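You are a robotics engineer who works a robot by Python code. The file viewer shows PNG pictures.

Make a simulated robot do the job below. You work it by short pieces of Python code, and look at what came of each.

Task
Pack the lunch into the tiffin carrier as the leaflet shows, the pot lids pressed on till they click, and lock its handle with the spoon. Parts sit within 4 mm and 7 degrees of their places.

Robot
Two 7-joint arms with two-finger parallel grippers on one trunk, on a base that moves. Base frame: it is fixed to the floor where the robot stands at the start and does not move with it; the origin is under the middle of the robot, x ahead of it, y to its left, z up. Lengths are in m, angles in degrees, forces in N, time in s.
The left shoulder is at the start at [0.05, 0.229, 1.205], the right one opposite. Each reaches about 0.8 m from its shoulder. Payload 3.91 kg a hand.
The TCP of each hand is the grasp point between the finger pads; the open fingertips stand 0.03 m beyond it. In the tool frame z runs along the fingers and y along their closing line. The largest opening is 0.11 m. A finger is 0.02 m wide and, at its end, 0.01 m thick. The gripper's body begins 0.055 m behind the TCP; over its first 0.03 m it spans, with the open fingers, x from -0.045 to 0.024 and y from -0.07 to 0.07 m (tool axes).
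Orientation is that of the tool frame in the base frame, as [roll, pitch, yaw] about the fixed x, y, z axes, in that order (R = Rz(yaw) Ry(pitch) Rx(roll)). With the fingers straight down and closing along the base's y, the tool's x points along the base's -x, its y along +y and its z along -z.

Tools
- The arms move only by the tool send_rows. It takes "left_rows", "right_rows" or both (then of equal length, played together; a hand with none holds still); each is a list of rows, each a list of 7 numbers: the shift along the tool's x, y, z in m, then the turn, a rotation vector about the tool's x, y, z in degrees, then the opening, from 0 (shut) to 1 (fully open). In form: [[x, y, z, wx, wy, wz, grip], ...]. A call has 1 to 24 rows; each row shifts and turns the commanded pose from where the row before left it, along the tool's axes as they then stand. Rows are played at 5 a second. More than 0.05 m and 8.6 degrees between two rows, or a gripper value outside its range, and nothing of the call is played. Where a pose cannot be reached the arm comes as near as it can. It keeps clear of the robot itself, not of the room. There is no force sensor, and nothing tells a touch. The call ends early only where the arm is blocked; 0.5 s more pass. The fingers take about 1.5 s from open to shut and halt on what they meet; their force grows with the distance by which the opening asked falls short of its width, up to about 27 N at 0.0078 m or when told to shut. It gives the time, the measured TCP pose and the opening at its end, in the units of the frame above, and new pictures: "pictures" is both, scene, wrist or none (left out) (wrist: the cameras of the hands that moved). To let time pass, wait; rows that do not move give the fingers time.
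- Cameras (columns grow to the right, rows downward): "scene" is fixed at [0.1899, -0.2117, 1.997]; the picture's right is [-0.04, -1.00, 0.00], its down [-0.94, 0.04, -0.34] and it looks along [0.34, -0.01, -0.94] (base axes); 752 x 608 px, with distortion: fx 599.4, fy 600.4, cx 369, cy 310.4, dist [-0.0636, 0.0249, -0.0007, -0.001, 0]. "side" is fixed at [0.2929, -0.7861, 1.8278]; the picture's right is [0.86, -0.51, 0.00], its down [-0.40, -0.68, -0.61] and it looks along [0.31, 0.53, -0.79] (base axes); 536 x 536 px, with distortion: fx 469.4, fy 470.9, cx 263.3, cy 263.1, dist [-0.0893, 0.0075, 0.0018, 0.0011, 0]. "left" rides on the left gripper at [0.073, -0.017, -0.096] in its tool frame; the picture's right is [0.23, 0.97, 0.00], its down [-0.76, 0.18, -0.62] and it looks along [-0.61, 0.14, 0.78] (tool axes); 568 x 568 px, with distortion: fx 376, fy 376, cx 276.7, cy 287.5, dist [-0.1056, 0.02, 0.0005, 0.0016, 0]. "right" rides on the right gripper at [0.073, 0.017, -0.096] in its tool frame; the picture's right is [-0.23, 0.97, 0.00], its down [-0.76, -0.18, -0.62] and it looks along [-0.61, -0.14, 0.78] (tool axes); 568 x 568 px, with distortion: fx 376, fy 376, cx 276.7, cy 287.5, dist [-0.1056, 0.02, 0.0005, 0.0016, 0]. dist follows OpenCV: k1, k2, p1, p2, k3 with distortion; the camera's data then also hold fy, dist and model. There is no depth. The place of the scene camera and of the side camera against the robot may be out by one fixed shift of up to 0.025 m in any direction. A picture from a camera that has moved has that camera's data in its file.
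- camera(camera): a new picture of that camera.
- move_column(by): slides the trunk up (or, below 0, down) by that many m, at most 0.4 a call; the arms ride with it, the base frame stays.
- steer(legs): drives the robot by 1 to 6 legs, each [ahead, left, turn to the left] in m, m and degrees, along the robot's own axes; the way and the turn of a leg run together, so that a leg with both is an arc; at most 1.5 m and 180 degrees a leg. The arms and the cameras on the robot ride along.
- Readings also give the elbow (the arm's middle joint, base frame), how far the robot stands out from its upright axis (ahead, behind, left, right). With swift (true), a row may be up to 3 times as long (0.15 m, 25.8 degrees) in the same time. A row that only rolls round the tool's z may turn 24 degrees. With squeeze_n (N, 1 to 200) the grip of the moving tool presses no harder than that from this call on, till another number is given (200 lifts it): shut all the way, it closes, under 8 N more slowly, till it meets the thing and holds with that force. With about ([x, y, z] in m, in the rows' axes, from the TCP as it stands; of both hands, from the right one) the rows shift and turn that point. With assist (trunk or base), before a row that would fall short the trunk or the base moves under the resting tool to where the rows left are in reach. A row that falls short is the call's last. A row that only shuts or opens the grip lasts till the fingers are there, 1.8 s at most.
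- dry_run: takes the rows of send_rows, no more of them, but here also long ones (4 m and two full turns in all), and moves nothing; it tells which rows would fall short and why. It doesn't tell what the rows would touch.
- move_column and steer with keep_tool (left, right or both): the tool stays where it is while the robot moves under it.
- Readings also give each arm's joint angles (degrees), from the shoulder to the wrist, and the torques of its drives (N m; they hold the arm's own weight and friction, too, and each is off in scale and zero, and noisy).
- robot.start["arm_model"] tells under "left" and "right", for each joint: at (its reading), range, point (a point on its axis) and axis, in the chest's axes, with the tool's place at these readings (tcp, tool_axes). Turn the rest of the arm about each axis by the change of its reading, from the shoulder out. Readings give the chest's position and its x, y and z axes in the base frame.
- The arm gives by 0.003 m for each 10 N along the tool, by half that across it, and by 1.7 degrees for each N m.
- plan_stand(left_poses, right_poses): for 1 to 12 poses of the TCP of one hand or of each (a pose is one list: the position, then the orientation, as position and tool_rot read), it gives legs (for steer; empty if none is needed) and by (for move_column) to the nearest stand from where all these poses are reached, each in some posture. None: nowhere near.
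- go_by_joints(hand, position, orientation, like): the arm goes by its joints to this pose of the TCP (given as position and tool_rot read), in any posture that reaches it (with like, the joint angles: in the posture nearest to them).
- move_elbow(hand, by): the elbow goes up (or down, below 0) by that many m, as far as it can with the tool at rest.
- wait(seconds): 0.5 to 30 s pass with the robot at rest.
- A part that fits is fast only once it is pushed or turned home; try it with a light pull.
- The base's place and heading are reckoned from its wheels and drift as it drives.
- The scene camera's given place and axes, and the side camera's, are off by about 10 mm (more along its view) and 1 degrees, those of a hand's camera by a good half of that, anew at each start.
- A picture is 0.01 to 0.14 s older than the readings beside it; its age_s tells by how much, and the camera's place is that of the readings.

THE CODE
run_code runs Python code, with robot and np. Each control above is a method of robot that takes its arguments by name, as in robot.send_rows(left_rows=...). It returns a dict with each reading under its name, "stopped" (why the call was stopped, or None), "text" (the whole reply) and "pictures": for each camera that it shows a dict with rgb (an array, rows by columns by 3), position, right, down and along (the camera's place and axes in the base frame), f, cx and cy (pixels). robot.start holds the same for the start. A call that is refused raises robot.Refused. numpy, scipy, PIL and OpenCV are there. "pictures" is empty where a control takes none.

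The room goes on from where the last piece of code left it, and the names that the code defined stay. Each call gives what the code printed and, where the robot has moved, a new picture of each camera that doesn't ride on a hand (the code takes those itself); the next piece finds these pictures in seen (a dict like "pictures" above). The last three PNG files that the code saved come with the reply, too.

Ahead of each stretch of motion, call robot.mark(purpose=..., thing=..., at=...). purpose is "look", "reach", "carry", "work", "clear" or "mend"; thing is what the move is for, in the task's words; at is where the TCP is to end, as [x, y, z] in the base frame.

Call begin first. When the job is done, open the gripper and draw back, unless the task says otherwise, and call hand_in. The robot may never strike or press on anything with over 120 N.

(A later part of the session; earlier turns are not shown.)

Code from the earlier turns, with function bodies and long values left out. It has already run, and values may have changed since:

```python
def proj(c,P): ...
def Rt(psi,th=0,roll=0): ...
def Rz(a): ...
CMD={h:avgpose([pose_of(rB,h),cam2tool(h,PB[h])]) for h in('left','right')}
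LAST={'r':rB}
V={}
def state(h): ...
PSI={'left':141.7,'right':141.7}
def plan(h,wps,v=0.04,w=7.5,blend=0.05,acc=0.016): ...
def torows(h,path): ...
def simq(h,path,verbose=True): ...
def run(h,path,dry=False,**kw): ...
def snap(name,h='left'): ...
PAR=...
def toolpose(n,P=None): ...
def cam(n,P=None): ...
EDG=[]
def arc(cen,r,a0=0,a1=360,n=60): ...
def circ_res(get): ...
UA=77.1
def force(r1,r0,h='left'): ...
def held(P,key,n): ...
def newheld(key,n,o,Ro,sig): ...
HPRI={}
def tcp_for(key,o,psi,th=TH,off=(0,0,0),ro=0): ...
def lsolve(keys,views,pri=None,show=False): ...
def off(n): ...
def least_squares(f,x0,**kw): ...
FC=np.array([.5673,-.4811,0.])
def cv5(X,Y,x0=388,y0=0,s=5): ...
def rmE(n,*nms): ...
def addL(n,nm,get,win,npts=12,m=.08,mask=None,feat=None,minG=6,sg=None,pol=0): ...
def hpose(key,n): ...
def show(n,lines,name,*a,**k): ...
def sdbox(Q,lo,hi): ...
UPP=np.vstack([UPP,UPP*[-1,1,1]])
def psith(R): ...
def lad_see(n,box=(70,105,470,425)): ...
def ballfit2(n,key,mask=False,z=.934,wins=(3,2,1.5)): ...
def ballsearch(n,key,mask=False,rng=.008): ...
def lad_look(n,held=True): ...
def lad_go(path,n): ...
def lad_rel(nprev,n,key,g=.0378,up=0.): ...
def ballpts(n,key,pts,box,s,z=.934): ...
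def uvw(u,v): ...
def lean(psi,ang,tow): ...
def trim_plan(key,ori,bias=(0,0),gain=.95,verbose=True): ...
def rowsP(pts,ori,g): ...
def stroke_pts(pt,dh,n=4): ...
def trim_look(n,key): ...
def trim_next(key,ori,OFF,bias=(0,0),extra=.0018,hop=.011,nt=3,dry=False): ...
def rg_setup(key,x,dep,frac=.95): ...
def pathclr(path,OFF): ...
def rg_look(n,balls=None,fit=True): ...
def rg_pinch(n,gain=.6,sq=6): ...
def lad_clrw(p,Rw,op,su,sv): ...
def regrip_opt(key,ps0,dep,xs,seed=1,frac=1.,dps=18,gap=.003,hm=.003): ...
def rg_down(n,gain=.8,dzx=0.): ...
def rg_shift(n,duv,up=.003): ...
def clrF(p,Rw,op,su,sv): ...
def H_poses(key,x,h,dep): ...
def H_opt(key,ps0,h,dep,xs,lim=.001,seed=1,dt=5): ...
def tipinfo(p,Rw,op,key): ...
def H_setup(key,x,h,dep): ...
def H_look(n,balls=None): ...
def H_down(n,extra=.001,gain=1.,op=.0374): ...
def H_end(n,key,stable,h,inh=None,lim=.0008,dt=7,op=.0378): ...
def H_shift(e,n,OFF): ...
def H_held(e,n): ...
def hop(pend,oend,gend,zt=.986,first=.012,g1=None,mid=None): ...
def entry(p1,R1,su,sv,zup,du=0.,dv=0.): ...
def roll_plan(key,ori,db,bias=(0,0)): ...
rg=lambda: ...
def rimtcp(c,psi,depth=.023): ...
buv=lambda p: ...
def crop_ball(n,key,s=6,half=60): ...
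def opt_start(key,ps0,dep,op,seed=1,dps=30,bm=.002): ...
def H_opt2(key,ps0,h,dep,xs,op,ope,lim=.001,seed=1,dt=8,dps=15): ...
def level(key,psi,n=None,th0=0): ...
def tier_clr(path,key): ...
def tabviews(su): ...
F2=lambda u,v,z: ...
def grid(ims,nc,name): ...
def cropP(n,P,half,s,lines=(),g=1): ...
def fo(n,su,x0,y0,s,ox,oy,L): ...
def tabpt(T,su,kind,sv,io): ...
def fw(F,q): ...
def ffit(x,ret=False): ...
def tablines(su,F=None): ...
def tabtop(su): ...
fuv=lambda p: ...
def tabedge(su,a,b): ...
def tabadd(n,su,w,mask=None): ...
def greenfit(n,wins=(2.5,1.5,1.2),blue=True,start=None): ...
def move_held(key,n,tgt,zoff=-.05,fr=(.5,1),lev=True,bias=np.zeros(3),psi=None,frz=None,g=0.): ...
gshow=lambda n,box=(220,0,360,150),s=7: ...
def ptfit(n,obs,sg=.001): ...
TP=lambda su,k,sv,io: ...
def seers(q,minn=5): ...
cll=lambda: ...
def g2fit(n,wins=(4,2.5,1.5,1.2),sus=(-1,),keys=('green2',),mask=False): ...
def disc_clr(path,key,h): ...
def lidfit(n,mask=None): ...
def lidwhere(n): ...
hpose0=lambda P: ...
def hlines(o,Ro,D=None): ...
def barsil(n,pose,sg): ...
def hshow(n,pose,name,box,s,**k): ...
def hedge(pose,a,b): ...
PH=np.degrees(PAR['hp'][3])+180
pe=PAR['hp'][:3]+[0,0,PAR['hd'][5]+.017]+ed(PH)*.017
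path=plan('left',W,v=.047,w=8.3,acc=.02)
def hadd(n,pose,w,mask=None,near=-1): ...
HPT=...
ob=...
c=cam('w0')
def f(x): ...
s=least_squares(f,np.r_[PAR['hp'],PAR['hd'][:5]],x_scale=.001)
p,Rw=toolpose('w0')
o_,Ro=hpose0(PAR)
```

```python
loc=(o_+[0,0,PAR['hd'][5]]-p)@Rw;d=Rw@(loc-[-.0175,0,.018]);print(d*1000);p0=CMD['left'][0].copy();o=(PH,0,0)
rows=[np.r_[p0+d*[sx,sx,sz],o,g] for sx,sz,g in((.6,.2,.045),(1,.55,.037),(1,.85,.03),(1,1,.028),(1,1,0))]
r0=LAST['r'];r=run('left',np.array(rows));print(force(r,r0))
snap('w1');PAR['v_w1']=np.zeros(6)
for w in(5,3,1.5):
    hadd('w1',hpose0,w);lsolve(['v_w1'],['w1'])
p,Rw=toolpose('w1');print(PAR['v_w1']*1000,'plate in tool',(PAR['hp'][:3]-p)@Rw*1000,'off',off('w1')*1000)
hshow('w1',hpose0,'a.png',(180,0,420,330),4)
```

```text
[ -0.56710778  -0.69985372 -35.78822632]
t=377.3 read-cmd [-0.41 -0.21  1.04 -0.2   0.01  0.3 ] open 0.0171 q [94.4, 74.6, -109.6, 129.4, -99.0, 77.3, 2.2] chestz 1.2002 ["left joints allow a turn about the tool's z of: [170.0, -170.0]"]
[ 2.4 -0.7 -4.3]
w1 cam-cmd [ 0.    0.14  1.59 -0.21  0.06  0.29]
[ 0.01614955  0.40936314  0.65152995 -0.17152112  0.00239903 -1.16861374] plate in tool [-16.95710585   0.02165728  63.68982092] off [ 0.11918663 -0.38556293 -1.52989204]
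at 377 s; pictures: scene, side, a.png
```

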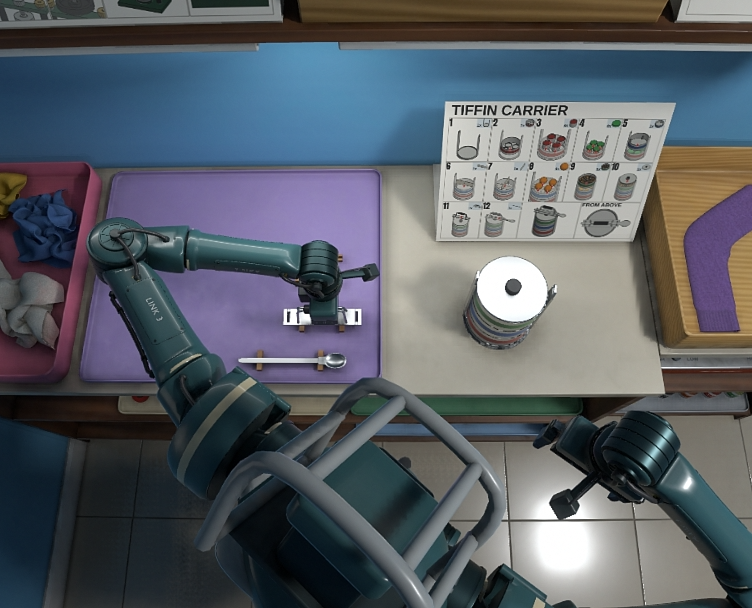

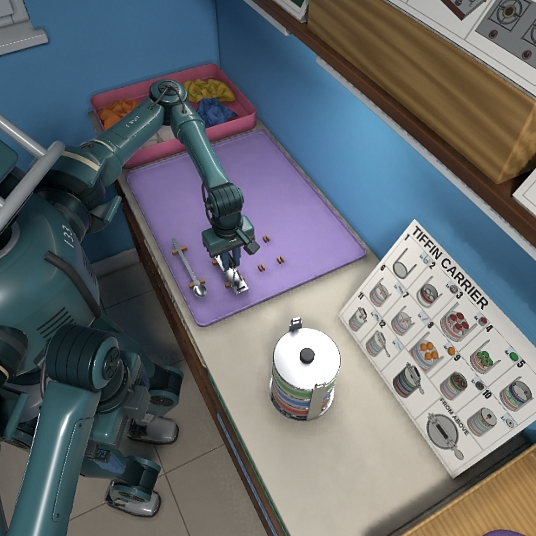

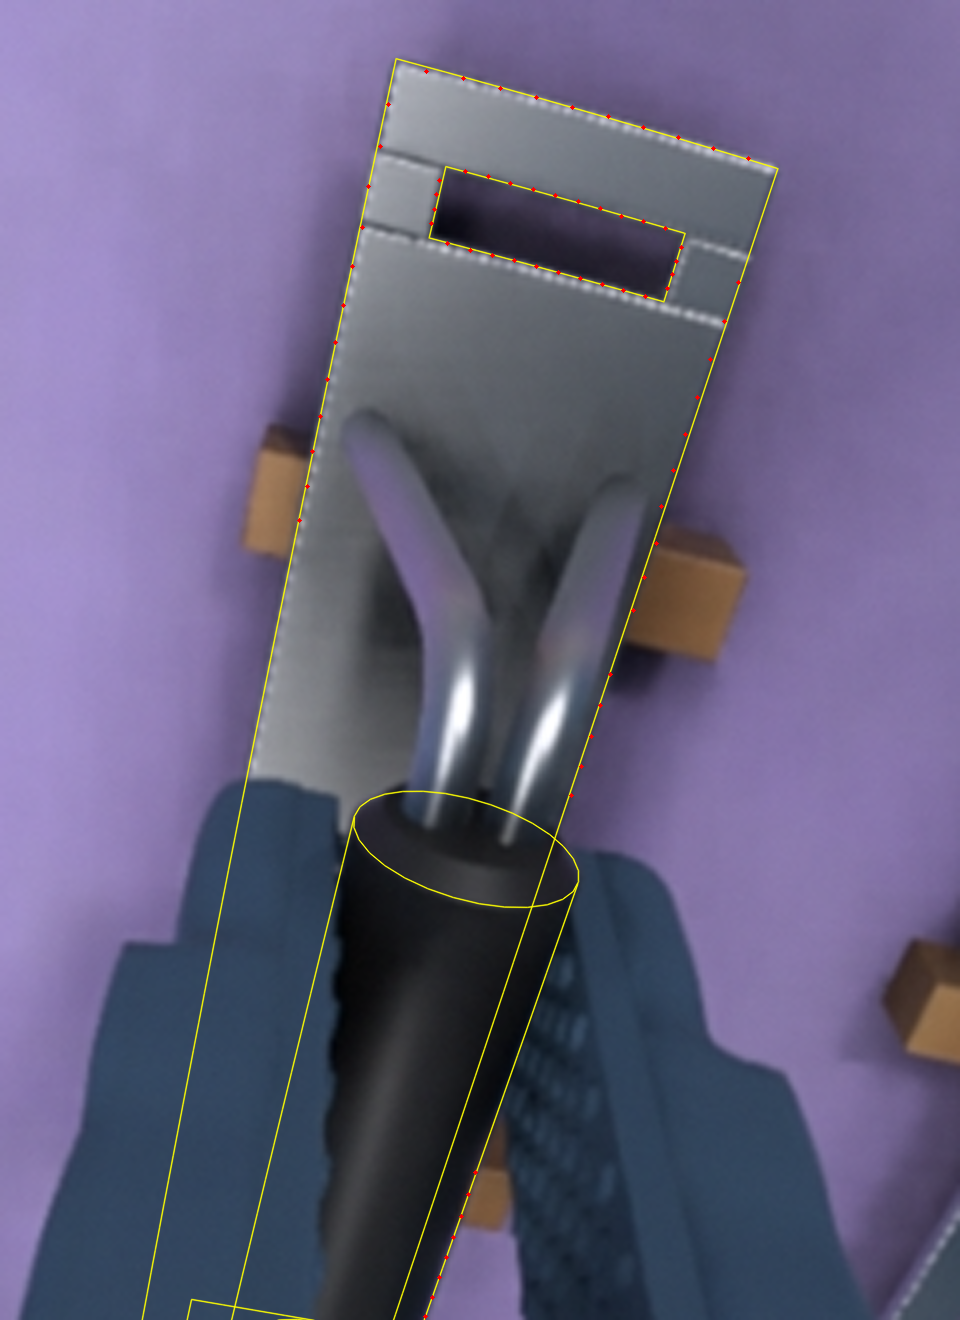

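```python
newheld('h_h','w1',*hpose0(PAR),[.002,.0005,.001,.03,.02,.004])
rmE('w1',*[e[1] for e in EDG if e[0]=='w1'])
FY=np.degrees(PAR['F'][2]);PP=FY+180
pf=tcp_for('h_h',fw(PAR['F'],[0,0,1.029]),PP,0);OFFC=np.array([-.001,.0013,0])
W=[dict(d=[0,0,.04],v=.02,b=.02),dict(p=np.array([.578,-.21,1.07]),psi=265,b=.06),dict(p=np.array([.575,-.315,1.132]),psi=262,b=.03),dict(p=np.r_[(pf+OFFC)[:2],1.132],psi=PP,b=.012),dict(p=np.r_[(pf+OFFC)[:2],1.118],v=.012)]
path=plan('left',W,v=.045,w=8.3,acc=.018);simq('left',path)
def plate_clr(path):
    out=[];U=UPP@Rz(UA).T+np.r_[FC[:2],0]
    for k in np.vstack([np.linspace(a,b_,5) for a,b_ in zip(path[:-1],path[1:])]):
        q=(U-k[:3])@Rt(*k[3:6]);out.append(sdbox(q,[-.095,-.017,.01],[.061,.017,.068]).min())
    return np.array(out)
dc=plate_clr(path);print(dc.min(),dc[:-10].min());print(path.round(3))
t=robot.dry_run(left_rows=torows('left',path))['text'];print(t)
if t.startswith('every row') and dc[:-10].min()>.012:
    robot.mark(purpose='carry',thing='handle',at=[float(v) for v in pf])
    r=run('left',path);snap('w2');PAR['v_w2']=np.array([.0008,-.0006,0,0,0,0])
    hp2=hpose('h_h','w2')
    show('w2',hlines(*hp2(PAR))+tabtop(-1)+[arc(PAR['cl2'],.06305,n=200)],'a.png',(120,0,500,330),3,dots=False)
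```

```text
rows 13 err 0.0 minmargin [ 59.  28.  38.  14.  67.  21. 160.] end [106.   5. -99.  60. -72.  92. -12.]
0.006500000000000009 0.020312168807602508
[[  0.574  -0.145   0.958 267.9     0.      0.      0.   ]
 [  0.574  -0.148   0.981 267.75    0.      0.      0.   ]
 [  0.575  -0.168   1.013 266.853   0.      0.      0.   ]
 [  0.577  -0.194   1.046 265.747   0.      0.      0.   ]
 [  0.577  -0.225   1.075 264.651   0.      0.      0.   ]
 [  0.577  -0.259   1.099 263.593   0.      0.      0.   ]
 [  0.576  -0.296   1.12  262.555   0.      0.      0.   ]
 [  0.574  -0.336   1.132 261.371   0.      0.      0.   ]
 [  0.571  -0.378   1.132 260.101   0.      0.      0.   ]
 [  0.568  -0.42    1.132 258.829   0.      0.      0.   ]
 [  0.566  -0.461   1.132 257.57    0.      0.      0.   ]
 [  0.564  -0.491   1.131 256.651   0.      0.      0.   ]
 [  0.563  -0.497   1.118 256.486   0.      0.      0.   ]]
every row is in reach
t=380.4 read-cmd [ 1.06 -2.42  0.2  -0.03  0.31  0.31] open 0.0171 q [104.6, 5.3, -94.4, 58.7, -75.8, 94.9, -11.4] chestz 1.2011 ["left joints allow a turn about the tool's z of: [160.0, -190.0]"]
w2 cam-cmd [ 0.71 -2.63 -0.63 -0.1   0.3   0.36]
at 380 s; pictures: scene, side, a.png
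```

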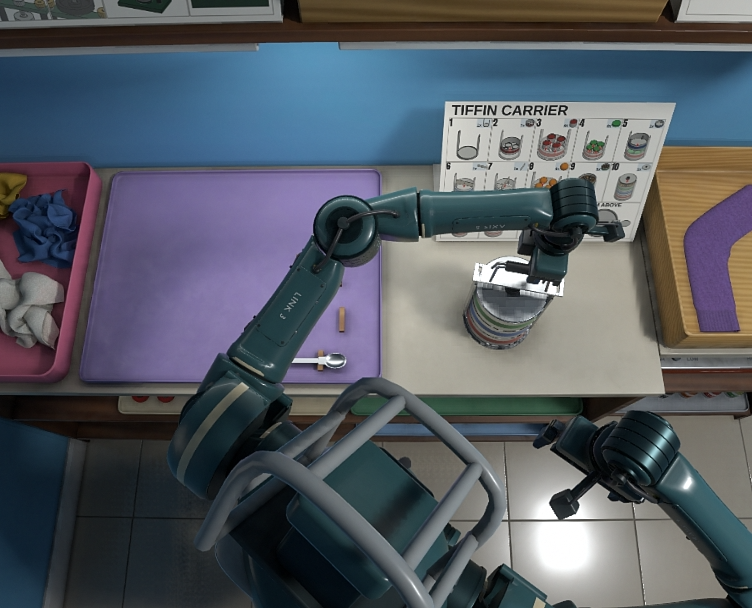

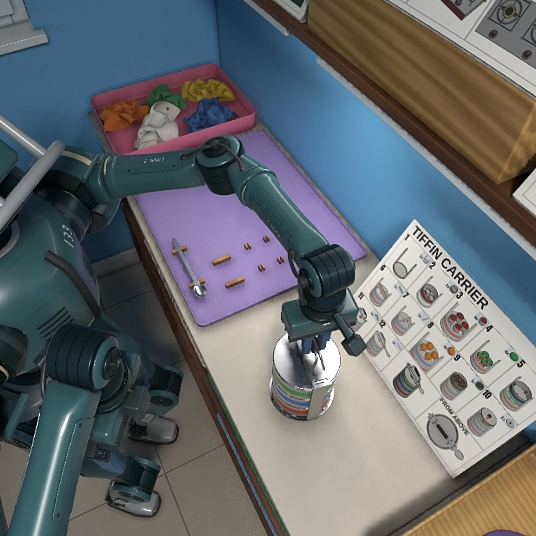

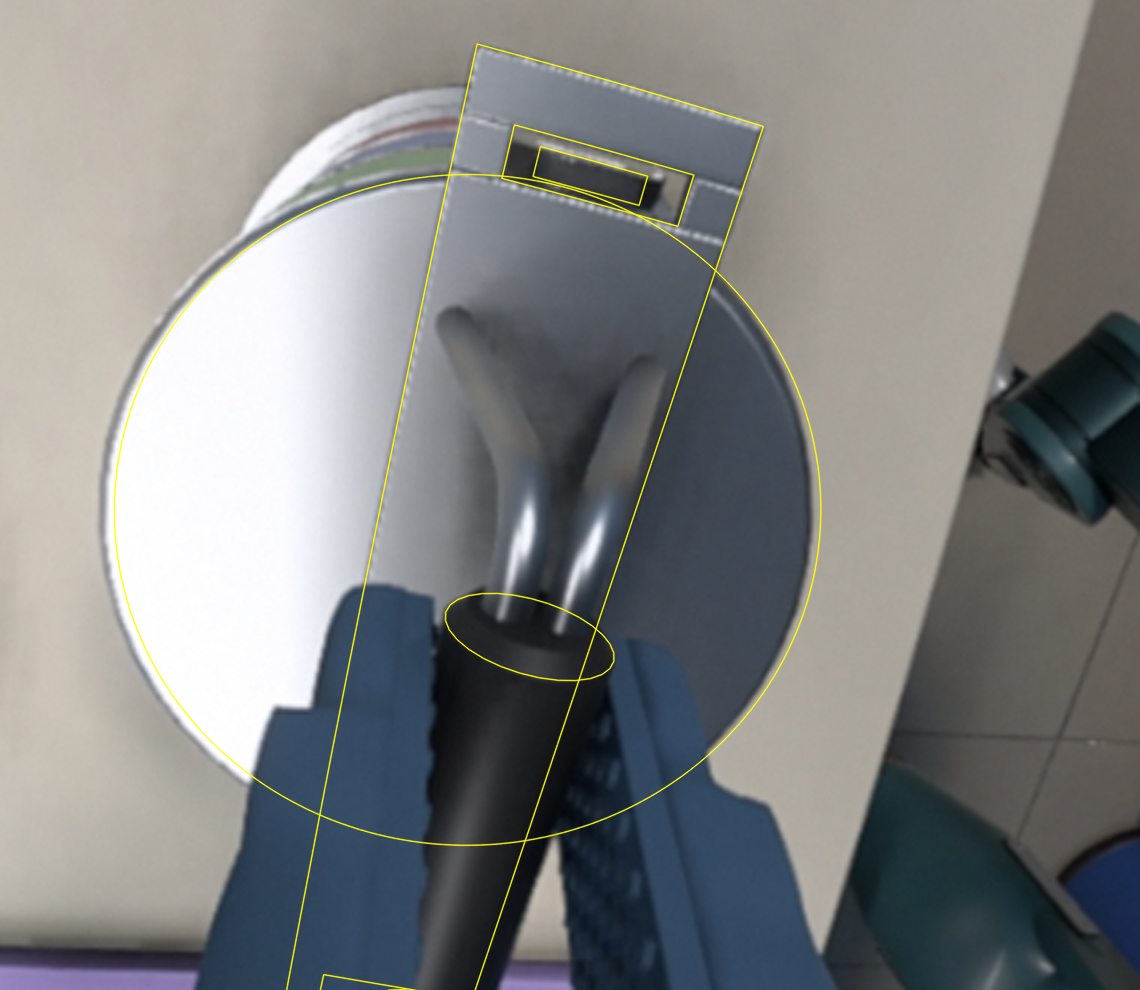

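```python
def platefit(n,wins=(2.5,1.5),skip=()):
    ps=hpose('h_h',n)
    for w in wins:
        hadd(n,ps,w);rmE(n,*skip) if skip else None;lsolve(['h_h'],[n])
    rmE(n,*[e[1] for e in EDG if e[0]==n]);print('h_h',(PAR['h_h'][:3]*1000).round(2),np.degrees(PAR['h_h'][3:]).round(2))
platefit('w2',skip=('so','si'))
show('w2',hlines(*hp2(PAR))[:3],'a.png',(270,25,370,90),13,dots=False)
```

```text
h_h [-17.58   0.06  64.33] [ 0.17 -0.01  0.04]
at 380 s; pictures: a.png
```

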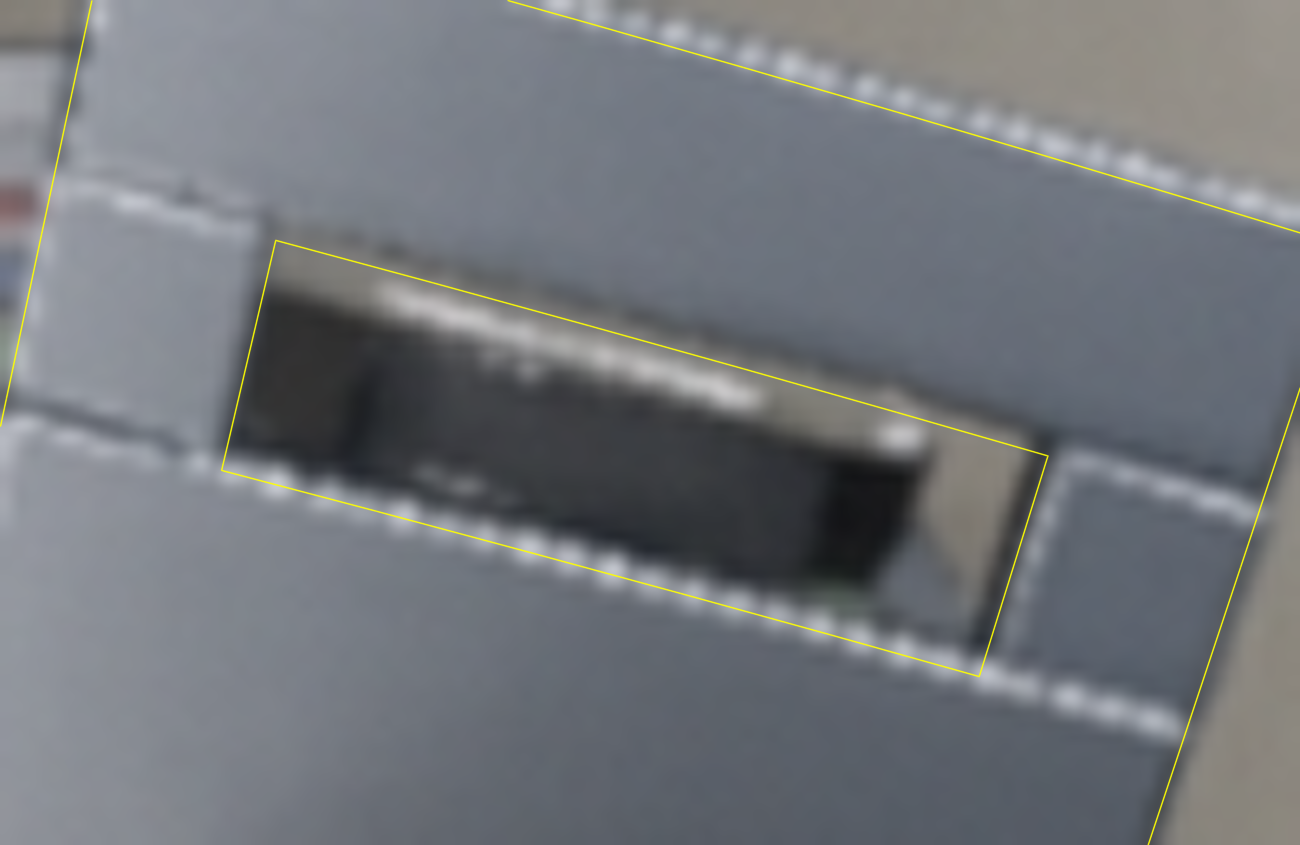

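```python
PAR['h_h']=HPRI['h_h'][0].copy()
def slotchk(n):
    o_,Ro=held(PAR,'h_h',n);print('centre',fuv(o_),'right slot',fuv(o_-Ro[:,0]*.06788),'left slot',fuv(o_+Ro[:,0]*.06788),'roll',np.degrees(Ro[2,1]).round(2),'off',(off(n)*1000).round(1))
c=cam('w2');o_,Ro=hp2(PAR)
print([(proj(c,(o_+Ro@HPT[k](PAR['hd'],-1,t))[None])[0]-cv5(X,Y,270,25,13)).round(1) for k,t,X,Y in(('o',-1,275,218),('o',1,1052,432),('i',-1,225,455),('i',1,985,660))])
ptfit('w2',[(TP(-1,*k),cv5(X,Y,270,25,13)) for k,X,Y in((('top',-1,1),378,328),(('top',-1,0),345,462),(('top',1,1),836,452),(('top',1,0),800,590),(('ch',1,1),928,452),(('ch',1,0),877,588))]);slotchk('w2')
cl2o=circ_res(lambda P:(P['cl2'],.06305))
show('w2',hlines(*hp2(PAR))[:3]+tabtop(-1)+[arc(PAR['cl2'],r_,n=200) for r_ in(.06305,)],'a.png',(140,0,410,280),4,dots=False)
```

```text
[array([ 0.3, -0.2]), array([0.3, 0.1]), array([-0.1, -0.6]), array([ 0.2, -0.4])]
view [ 0.4 -1.  -0.3] res [-0.1 -0.1 -0.  -0.5  0.4  0.2  0.3 -0.7 -0.9  1.   0.2  0. ]
centre [  -1.46   -0.01 1053.87] right slot [ -69.34   -0.03 1053.81] left slot [  66.42    0.01 1053.94] roll 0.17 off [-1.   2.7  0.4]
at 380 s; pictures: a.png
```

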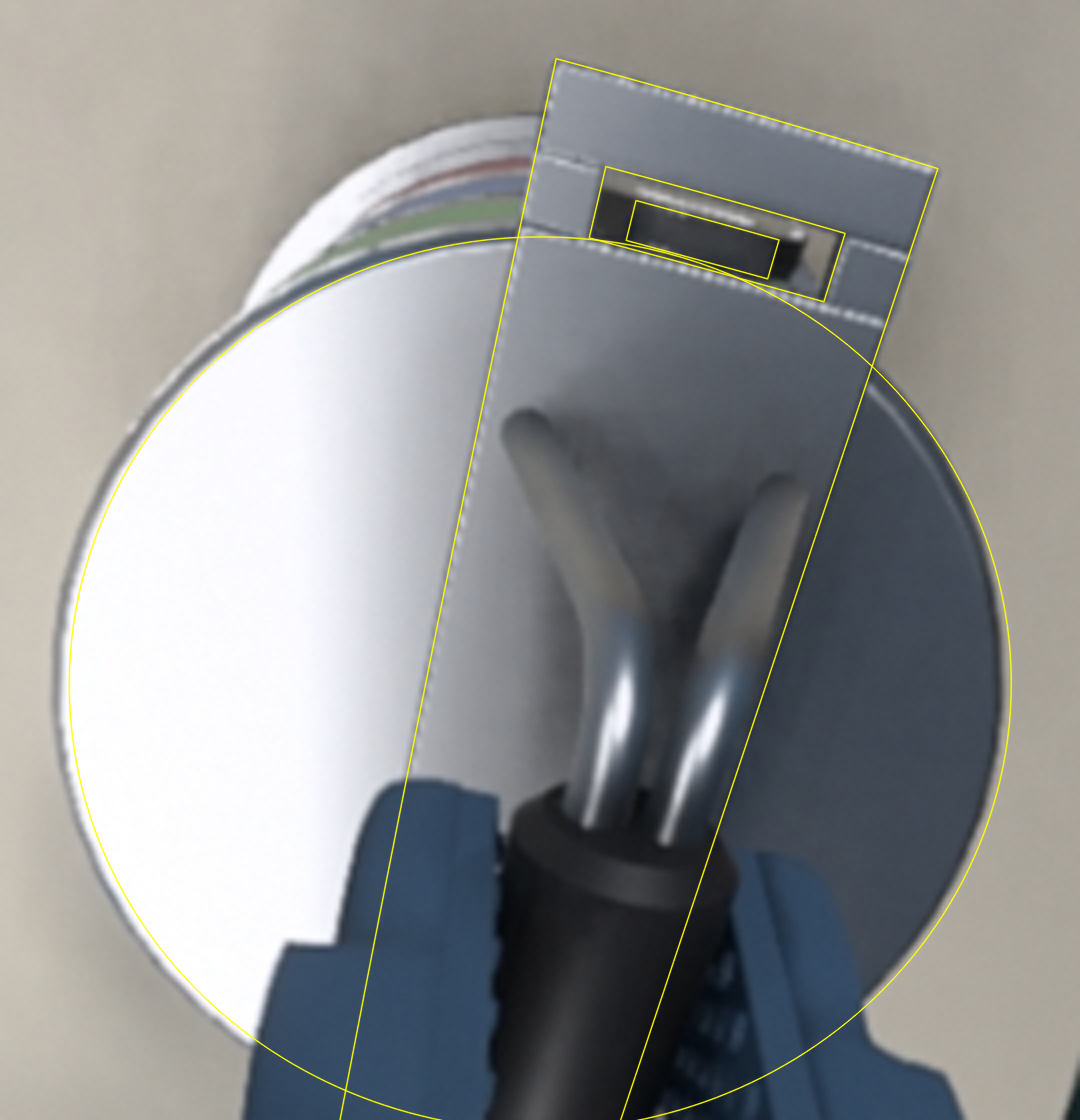

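```python
show('w2',[arc(np.r_[PAR['F'][:2],z],r_,n=300) for z,r_ in((.8655,.0698),(.859,.0698))]+[arc(PAR['green2'],.0644,n=300)],'a.png',(150,15,290,135),9,dots=False)
show('u2',[arc(np.r_[PAR['F'][:2],z],r_,n=300) for z,r_ in((.8655,.0698),(.859,.0698))],'b.png',(215,0,345,40),9,dots=False)
show('s15',[arc(np.r_[PAR['F'][:2],z],r_,n=300) for z,r_ in((.8655,.0698),(.859,.0698))],'c.png',(180,30,400,160),6,dots=False)
```

```text
at 380 s; pictures: a.png, b.png, c.png
```

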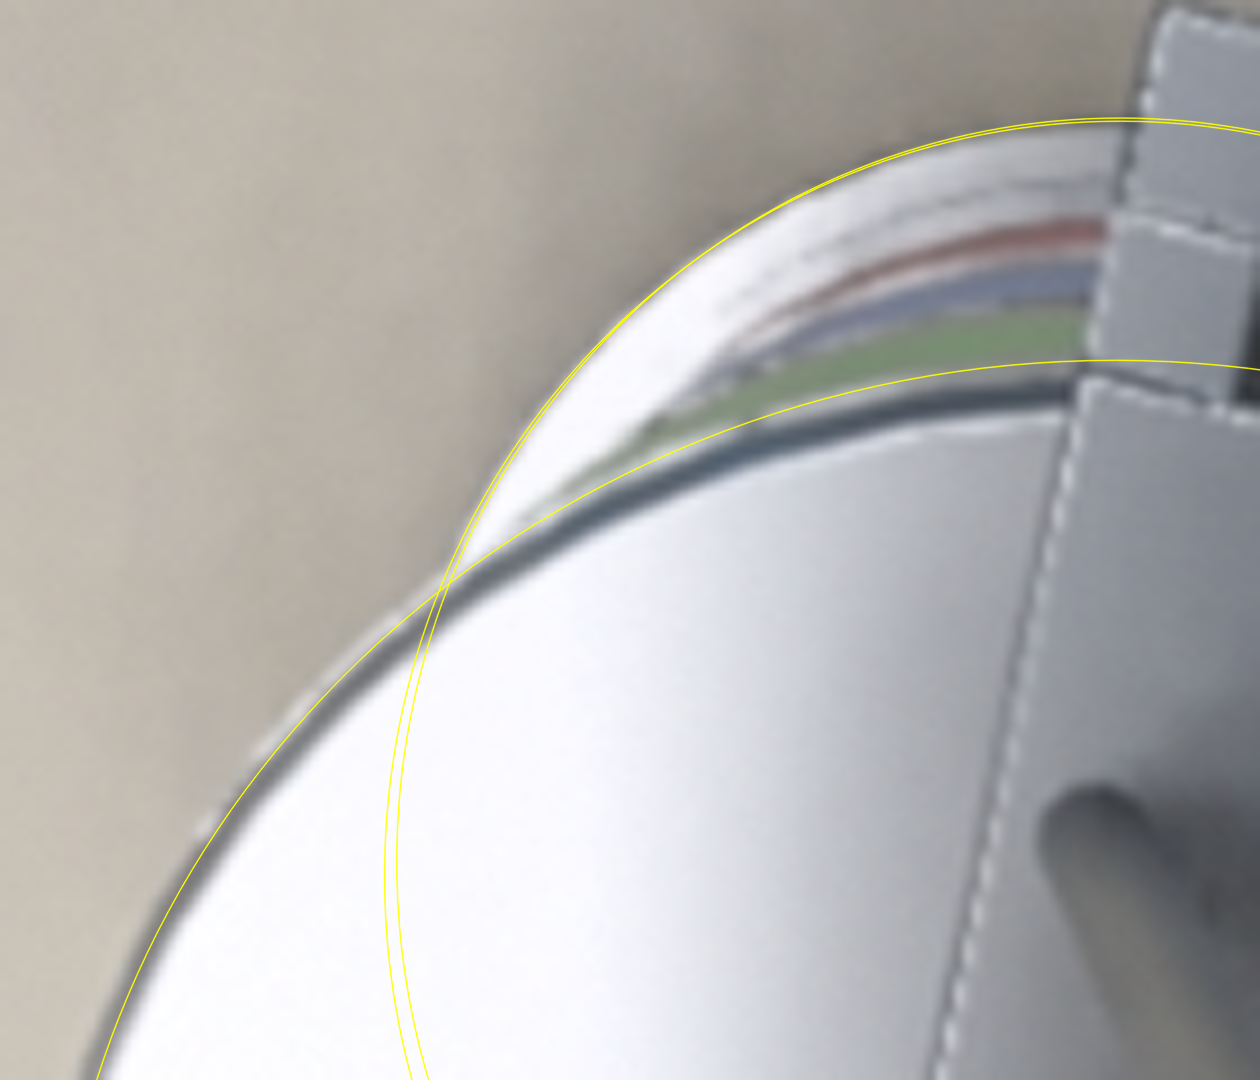

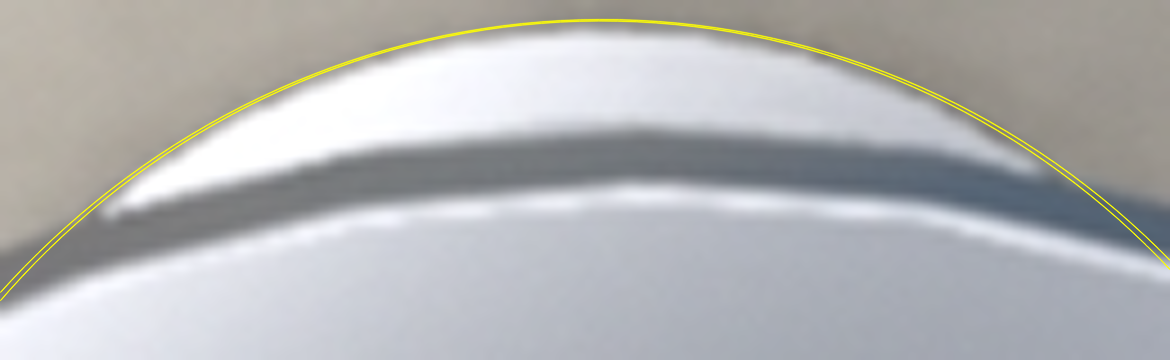

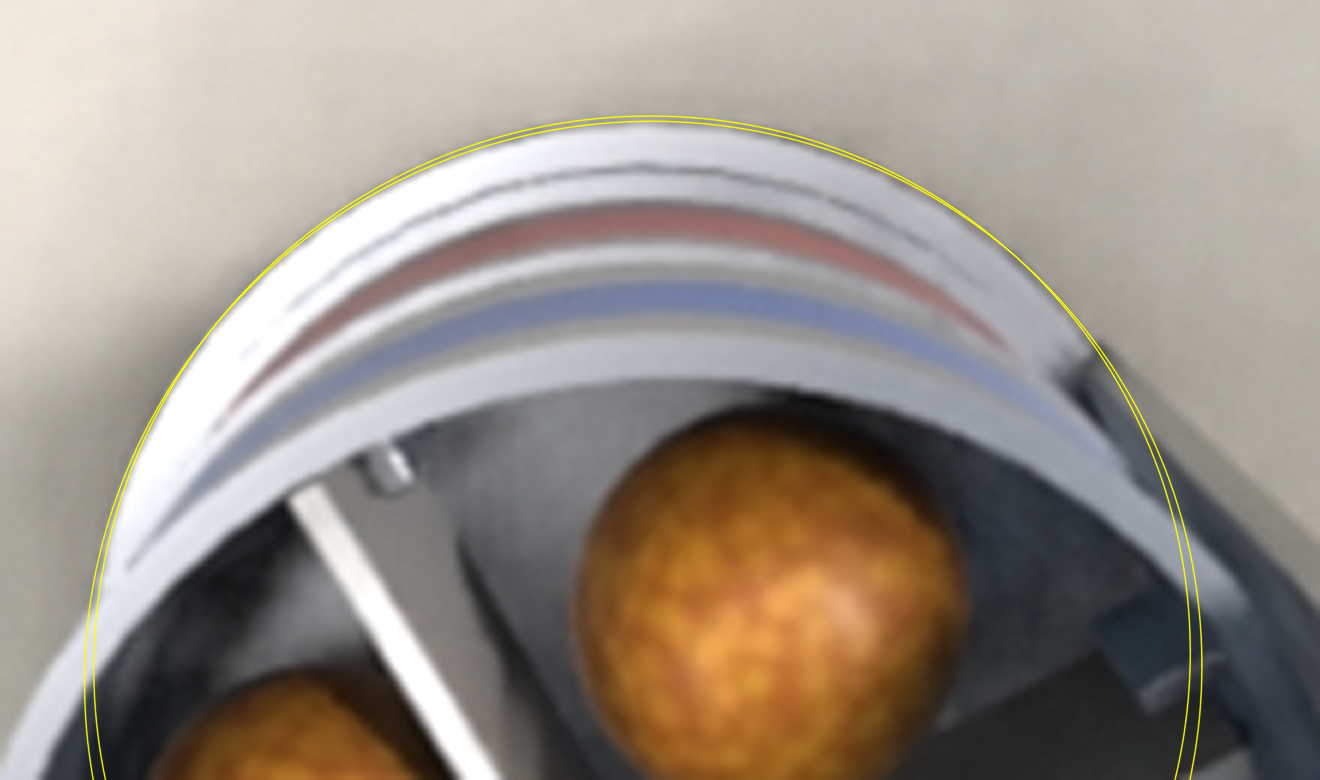

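```python
p0=CMD['left'][0].copy();o=(PSI['left'],*state('left')[2:]);d=Rz(FY)@[.0016,.0002,-.0052]
r0=LAST['r'];r=run('left',np.array(rowsP([p0+d*[a,a,b] for a,b in((.8,.4),(1,1))],o,0)));print(force(r,r0));snap('w3');PAR['v_w3']=PAR['v_w2'].copy();slotchk('w3')
show('w3',hlines(*held(PAR,'h_h','w3'))[:3],'a.png',(270,25,370,90),13,dots=False)
```

```text
t=381.1 read-cmd [-1.62 -1.32  0.7  -0.03  0.31  0.31] open 0.0171 q [104.2, 6.0, -94.6, 60.3, -76.0, 94.4, -10.6] chestz 1.2011 ["left joints allow a turn about the tool's z of: [160.0, -190.0]"]
[-0.2 -0.9 -0.1]
w3 cam-cmd [-1.44 -0.71 -1.02 -0.09  0.31  0.4 ]
centre [   0.74    2.   1048.71] right slot [ -67.14    1.97 1048.64] left slot [  68.62    2.03 1048.78] roll 0.18 off [0.6 1.7 0.4]
at 381 s; pictures: scene, side, a.png
```

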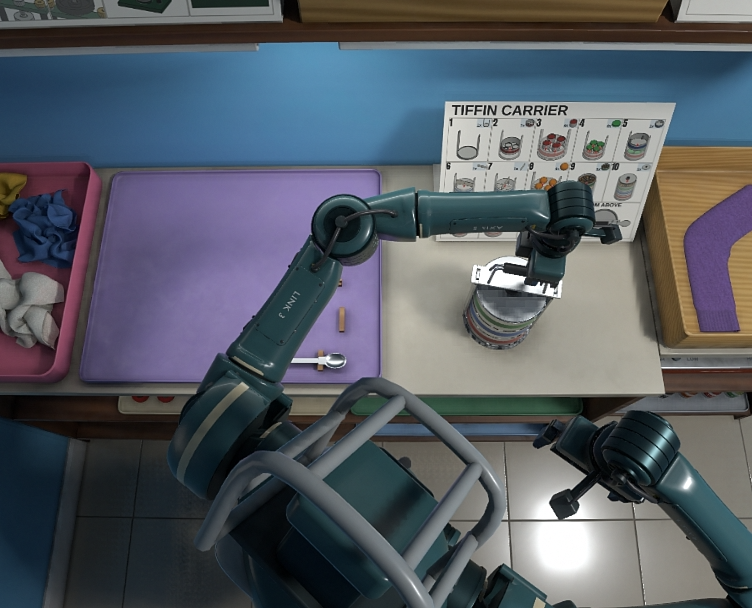

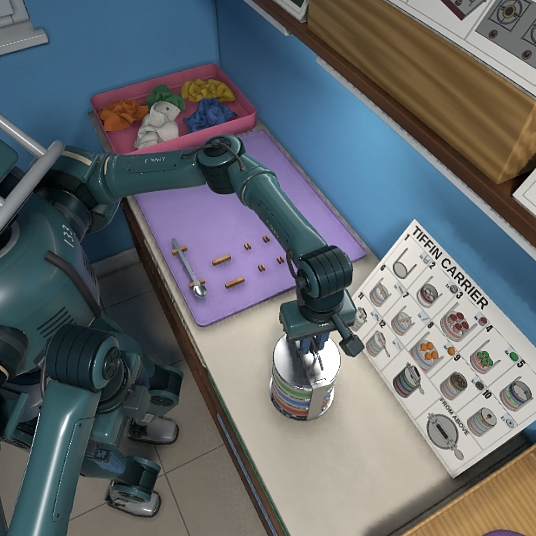

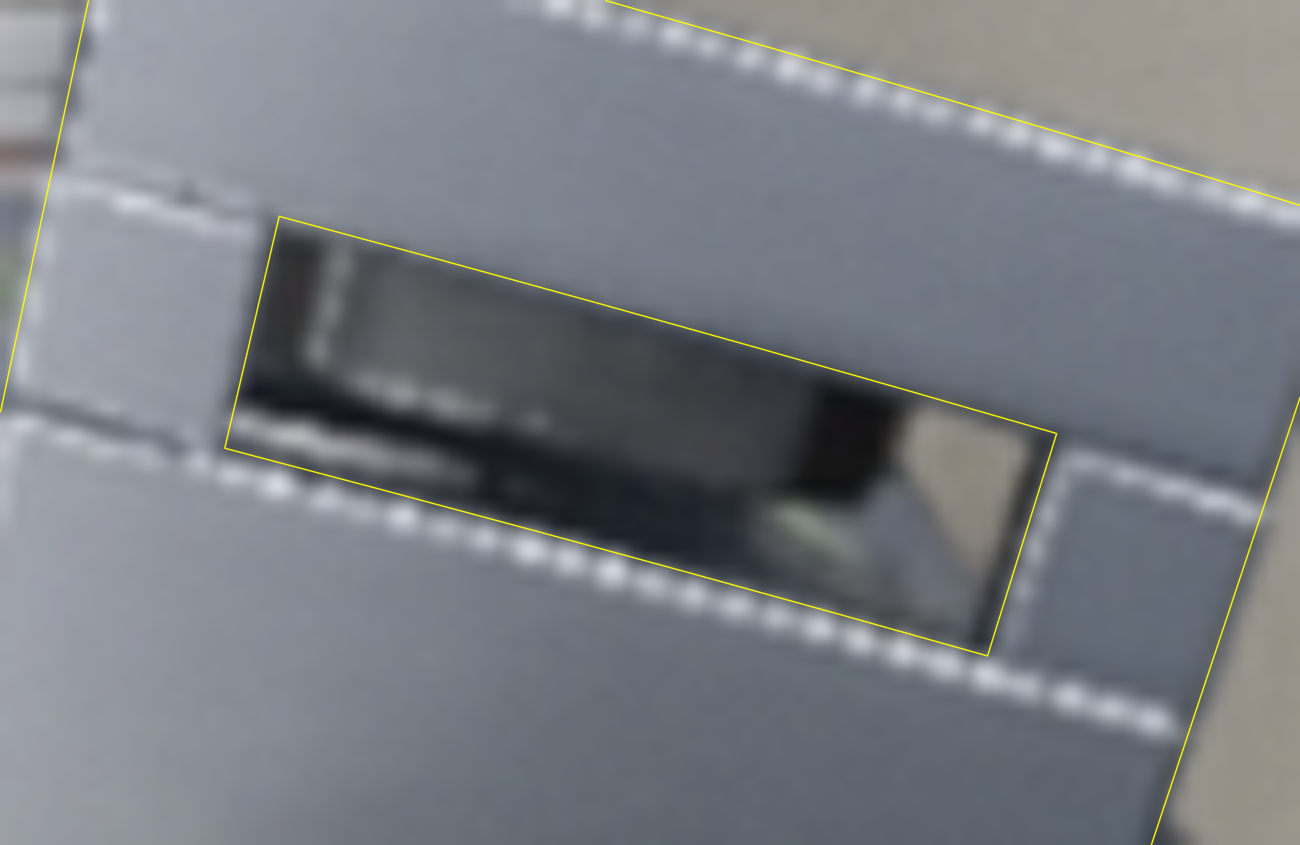

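```python
ptfit('w3',[(TP(-1,*k),cv5(X,Y,270,25,13)) for k,X,Y in((('top',-1,0),312,372),(('top',1,0),782,497),(('ch',1,0),862,503))]);slotchk('w3')
show('w3',hlines(*held(PAR,'h_h','w3'))[:3]+tabtop(-1),'a.png',(270,25,370,90),13,dots=False)
for n in('w2','w3','t4','t5','t6','t7','u2','u3','u4','t8'): print(n,V[n]['r']['left_joint angles'],(off(n)*1000).round(1),((V[n]['read'][0]-toolpose(n)[0])*1000).round(1))
```

```text
view [ 0.5 -0.9  0.3] res [-0.4 -0.4  0.2  0.   0.1  0.3]
centre [   0.88    1.93 1049.32] right slot [ -67.      1.9  1049.25] left slot [  68.76    1.96 1049.39] roll 0.18 off [ 0.5  1.6 -0.2]
w2 [104.6, 5.3, -94.4, 58.7, -75.8, 94.9, -11.4] [-1.   2.7  0.4] [0.1 0.3 0.6]
w3 [104.2, 6.0, -94.6, 60.3, -76.0, 94.4, -10.6] [ 0.5  1.6 -0.2] [-1.1  0.3  0.5]
t4 [106.4, 1.0, -94.1, 61.1, -74.3, 95.9, 40.5] [-0.3  0.1  1.1] [-0.3  0.7  0.6]
t5 [105.6, 0.5, -94.7, 61.1, -75.2, 94.7, 40.8] [-0.9  1.5  1.5] [-0.6  0.6  1.7]
t6 [98.7, 1.7, -98.6, 65.5, -79.6, 87.3, 43.3] [-1.   1.5 -2.1] [-1.3  0.8 -0.8]
t7 [97.6, 1.7, -99.2, 65.4, -80.4, 86.1, 43.2] [-1.5  2.5 -3. ] [-0.8  0.8  0.4]
u2 [103.2, 9.7, -97.1, 65.7, -76.1, 91.1, 35.8] [-0.8  1.1  1. ] [-0.4  0.8 -0.7]
u3 [99.5, 10.1, -98.7, 66.9, -78.1, 87.4, 36.2] [-1.6  1.8  0.7] [-1.1  0.3 -0. ]
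u4 [98.9, 10.2, -99.0, 67.5, -78.8, 86.5, 36.7] [-1.2  1.9 -3.3] [-0.7  0.4  0.3]
t8 [103.0, 4.3, -95.2, 65.4, -76.5, 91.8, 41.1] [0.3 2.6 0.9] [-0.   1.3  1.2]
at 381 s; pictures: a.png
```

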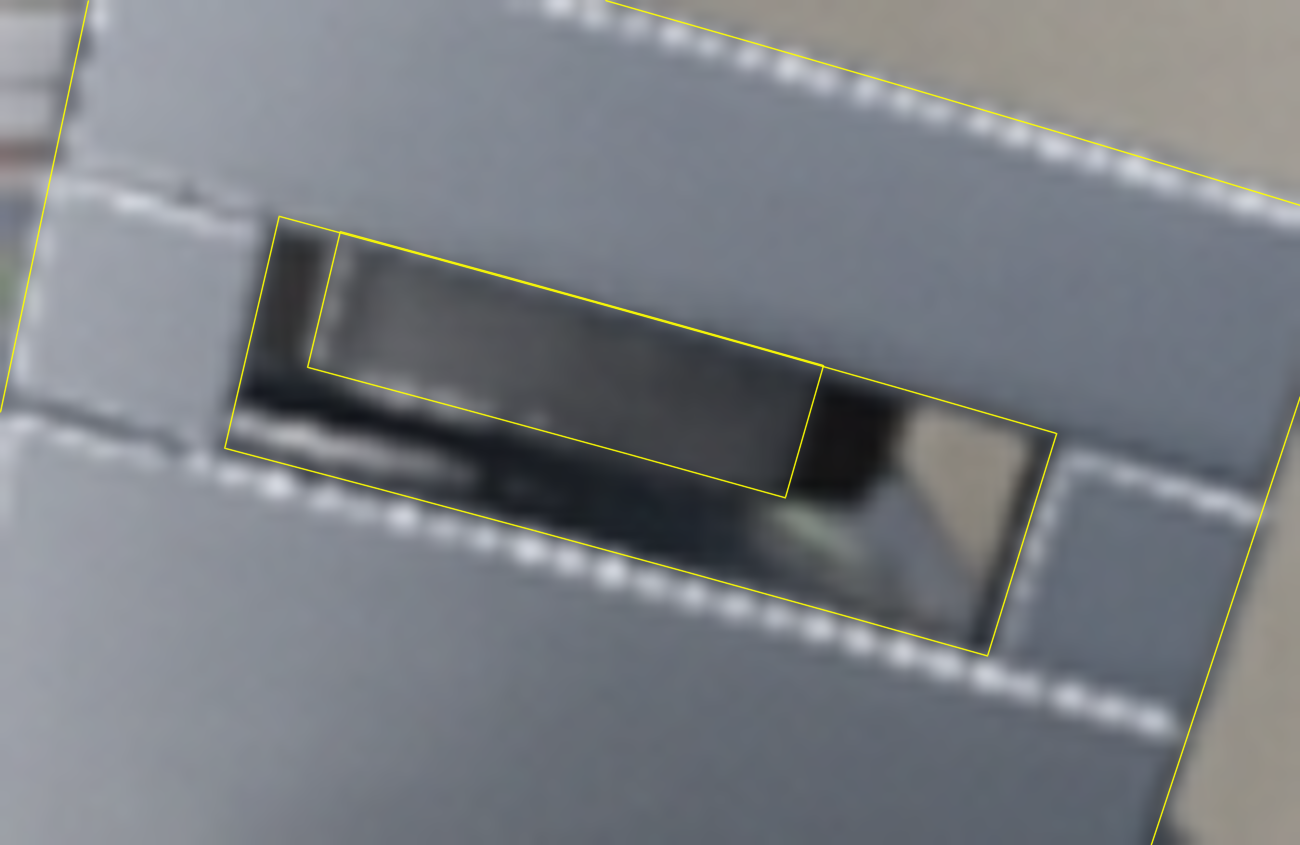

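```python
p0=CMD['left'][0].copy();d=Rz(FY)@[-.0006,-.0009,-.006]
r0=LAST['r'];r=run('left',np.array(rowsP([p0+d*[a,a,b] for a,b in((1,.1),(1,.4),(1,.75),(1,1))],o,0)));print(force(r,r0));snap('w4');PAR['v_w4']=PAR['v_w3'].copy();slotchk('w4')
show('w4',hlines(*held(PAR,'h_h','w4'))[:3]+tabtop(-1),'a.png',(270,25,370,90),13,dots=False)
```

```text
t=382.2 read-cmd [ 0.44 -2.42  0.1  -0.03  0.31  0.31] open 0.0171 q [103.7, 6.0, -94.8, 60.0, -76.3, 93.8, -10.8] chestz 1.2011 ["left joints allow a turn about the tool's z of: [160.0, -190.0]"]
[0.1 0.8 0.2]
w4 cam-cmd [-0.96 -1.61 -0.61 -0.08  0.25  0.4 ]
centre [  -0.16    0.02 1043.25] right slot [ -68.04   -0.01 1043.17] left slot [  67.72    0.05 1043.33] roll 0.16 off [-0.3  2.2 -0.2]
at 382 s; pictures: scene, side, a.png
```

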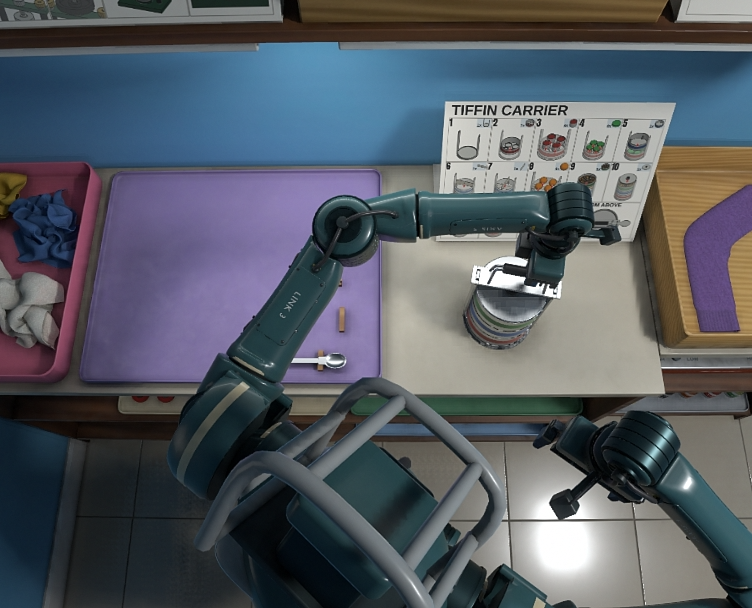

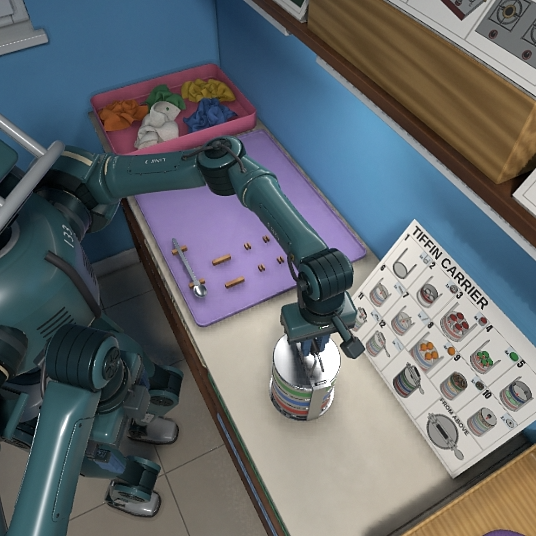

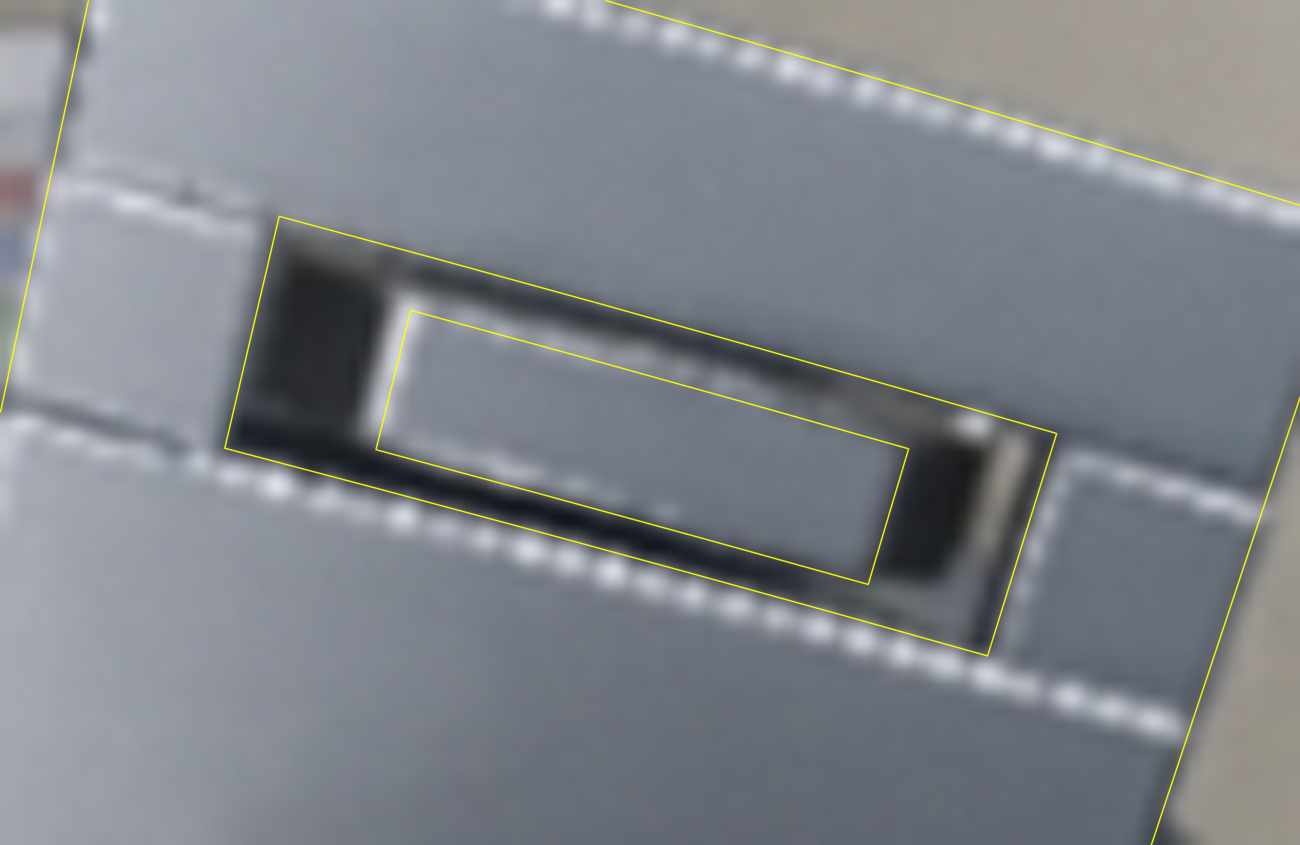

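```python
p0=CMD['left'][0].copy();d=Rz(FY)@[0,0,-.0163]
r0=LAST['r'];r=run('left',np.array(rowsP([p0+d*b for b in(.15,.38,.62,.82,.94,1)],o,0)));print(force(r,r0));snap('w5');PAR['v_w5']=PAR['v_w3'].copy();slotchk('w5')
show('w5',hlines(*held(PAR,'h_h','w5'))[:3]+tabtop(-1),'a.png',(260,10,390,110),10,dots=False)
show('w5',hlines(*held(PAR,'h_h','w5')),'b.png',(140,0,430,330),3,dots=False)
```

```text
t=383.7 read-cmd [ 0.14 -0.32  3.6  -0.03  0.31  0.31] open 0.0171 q [102.4, 6.3, -95.4, 60.8, -77.1, 92.5, -10.6] chestz 1.2011 ["left joints allow a turn about the tool's z of: [160.0, -190.0]"]
[-0.9 -0.2 -1.3]
w5 cam-cmd [-0.42 -1.81  1.39 -0.08  0.21  0.42]
centre [   0.47    0.08 1028.79] right slot [ -67.41    0.04 1028.7 ] left slot [  68.35    0.12 1028.87] roll 0.14 off [-0.4  1.6 -2. ]
at 384 s; pictures: scene, side, a.png, b.png
```

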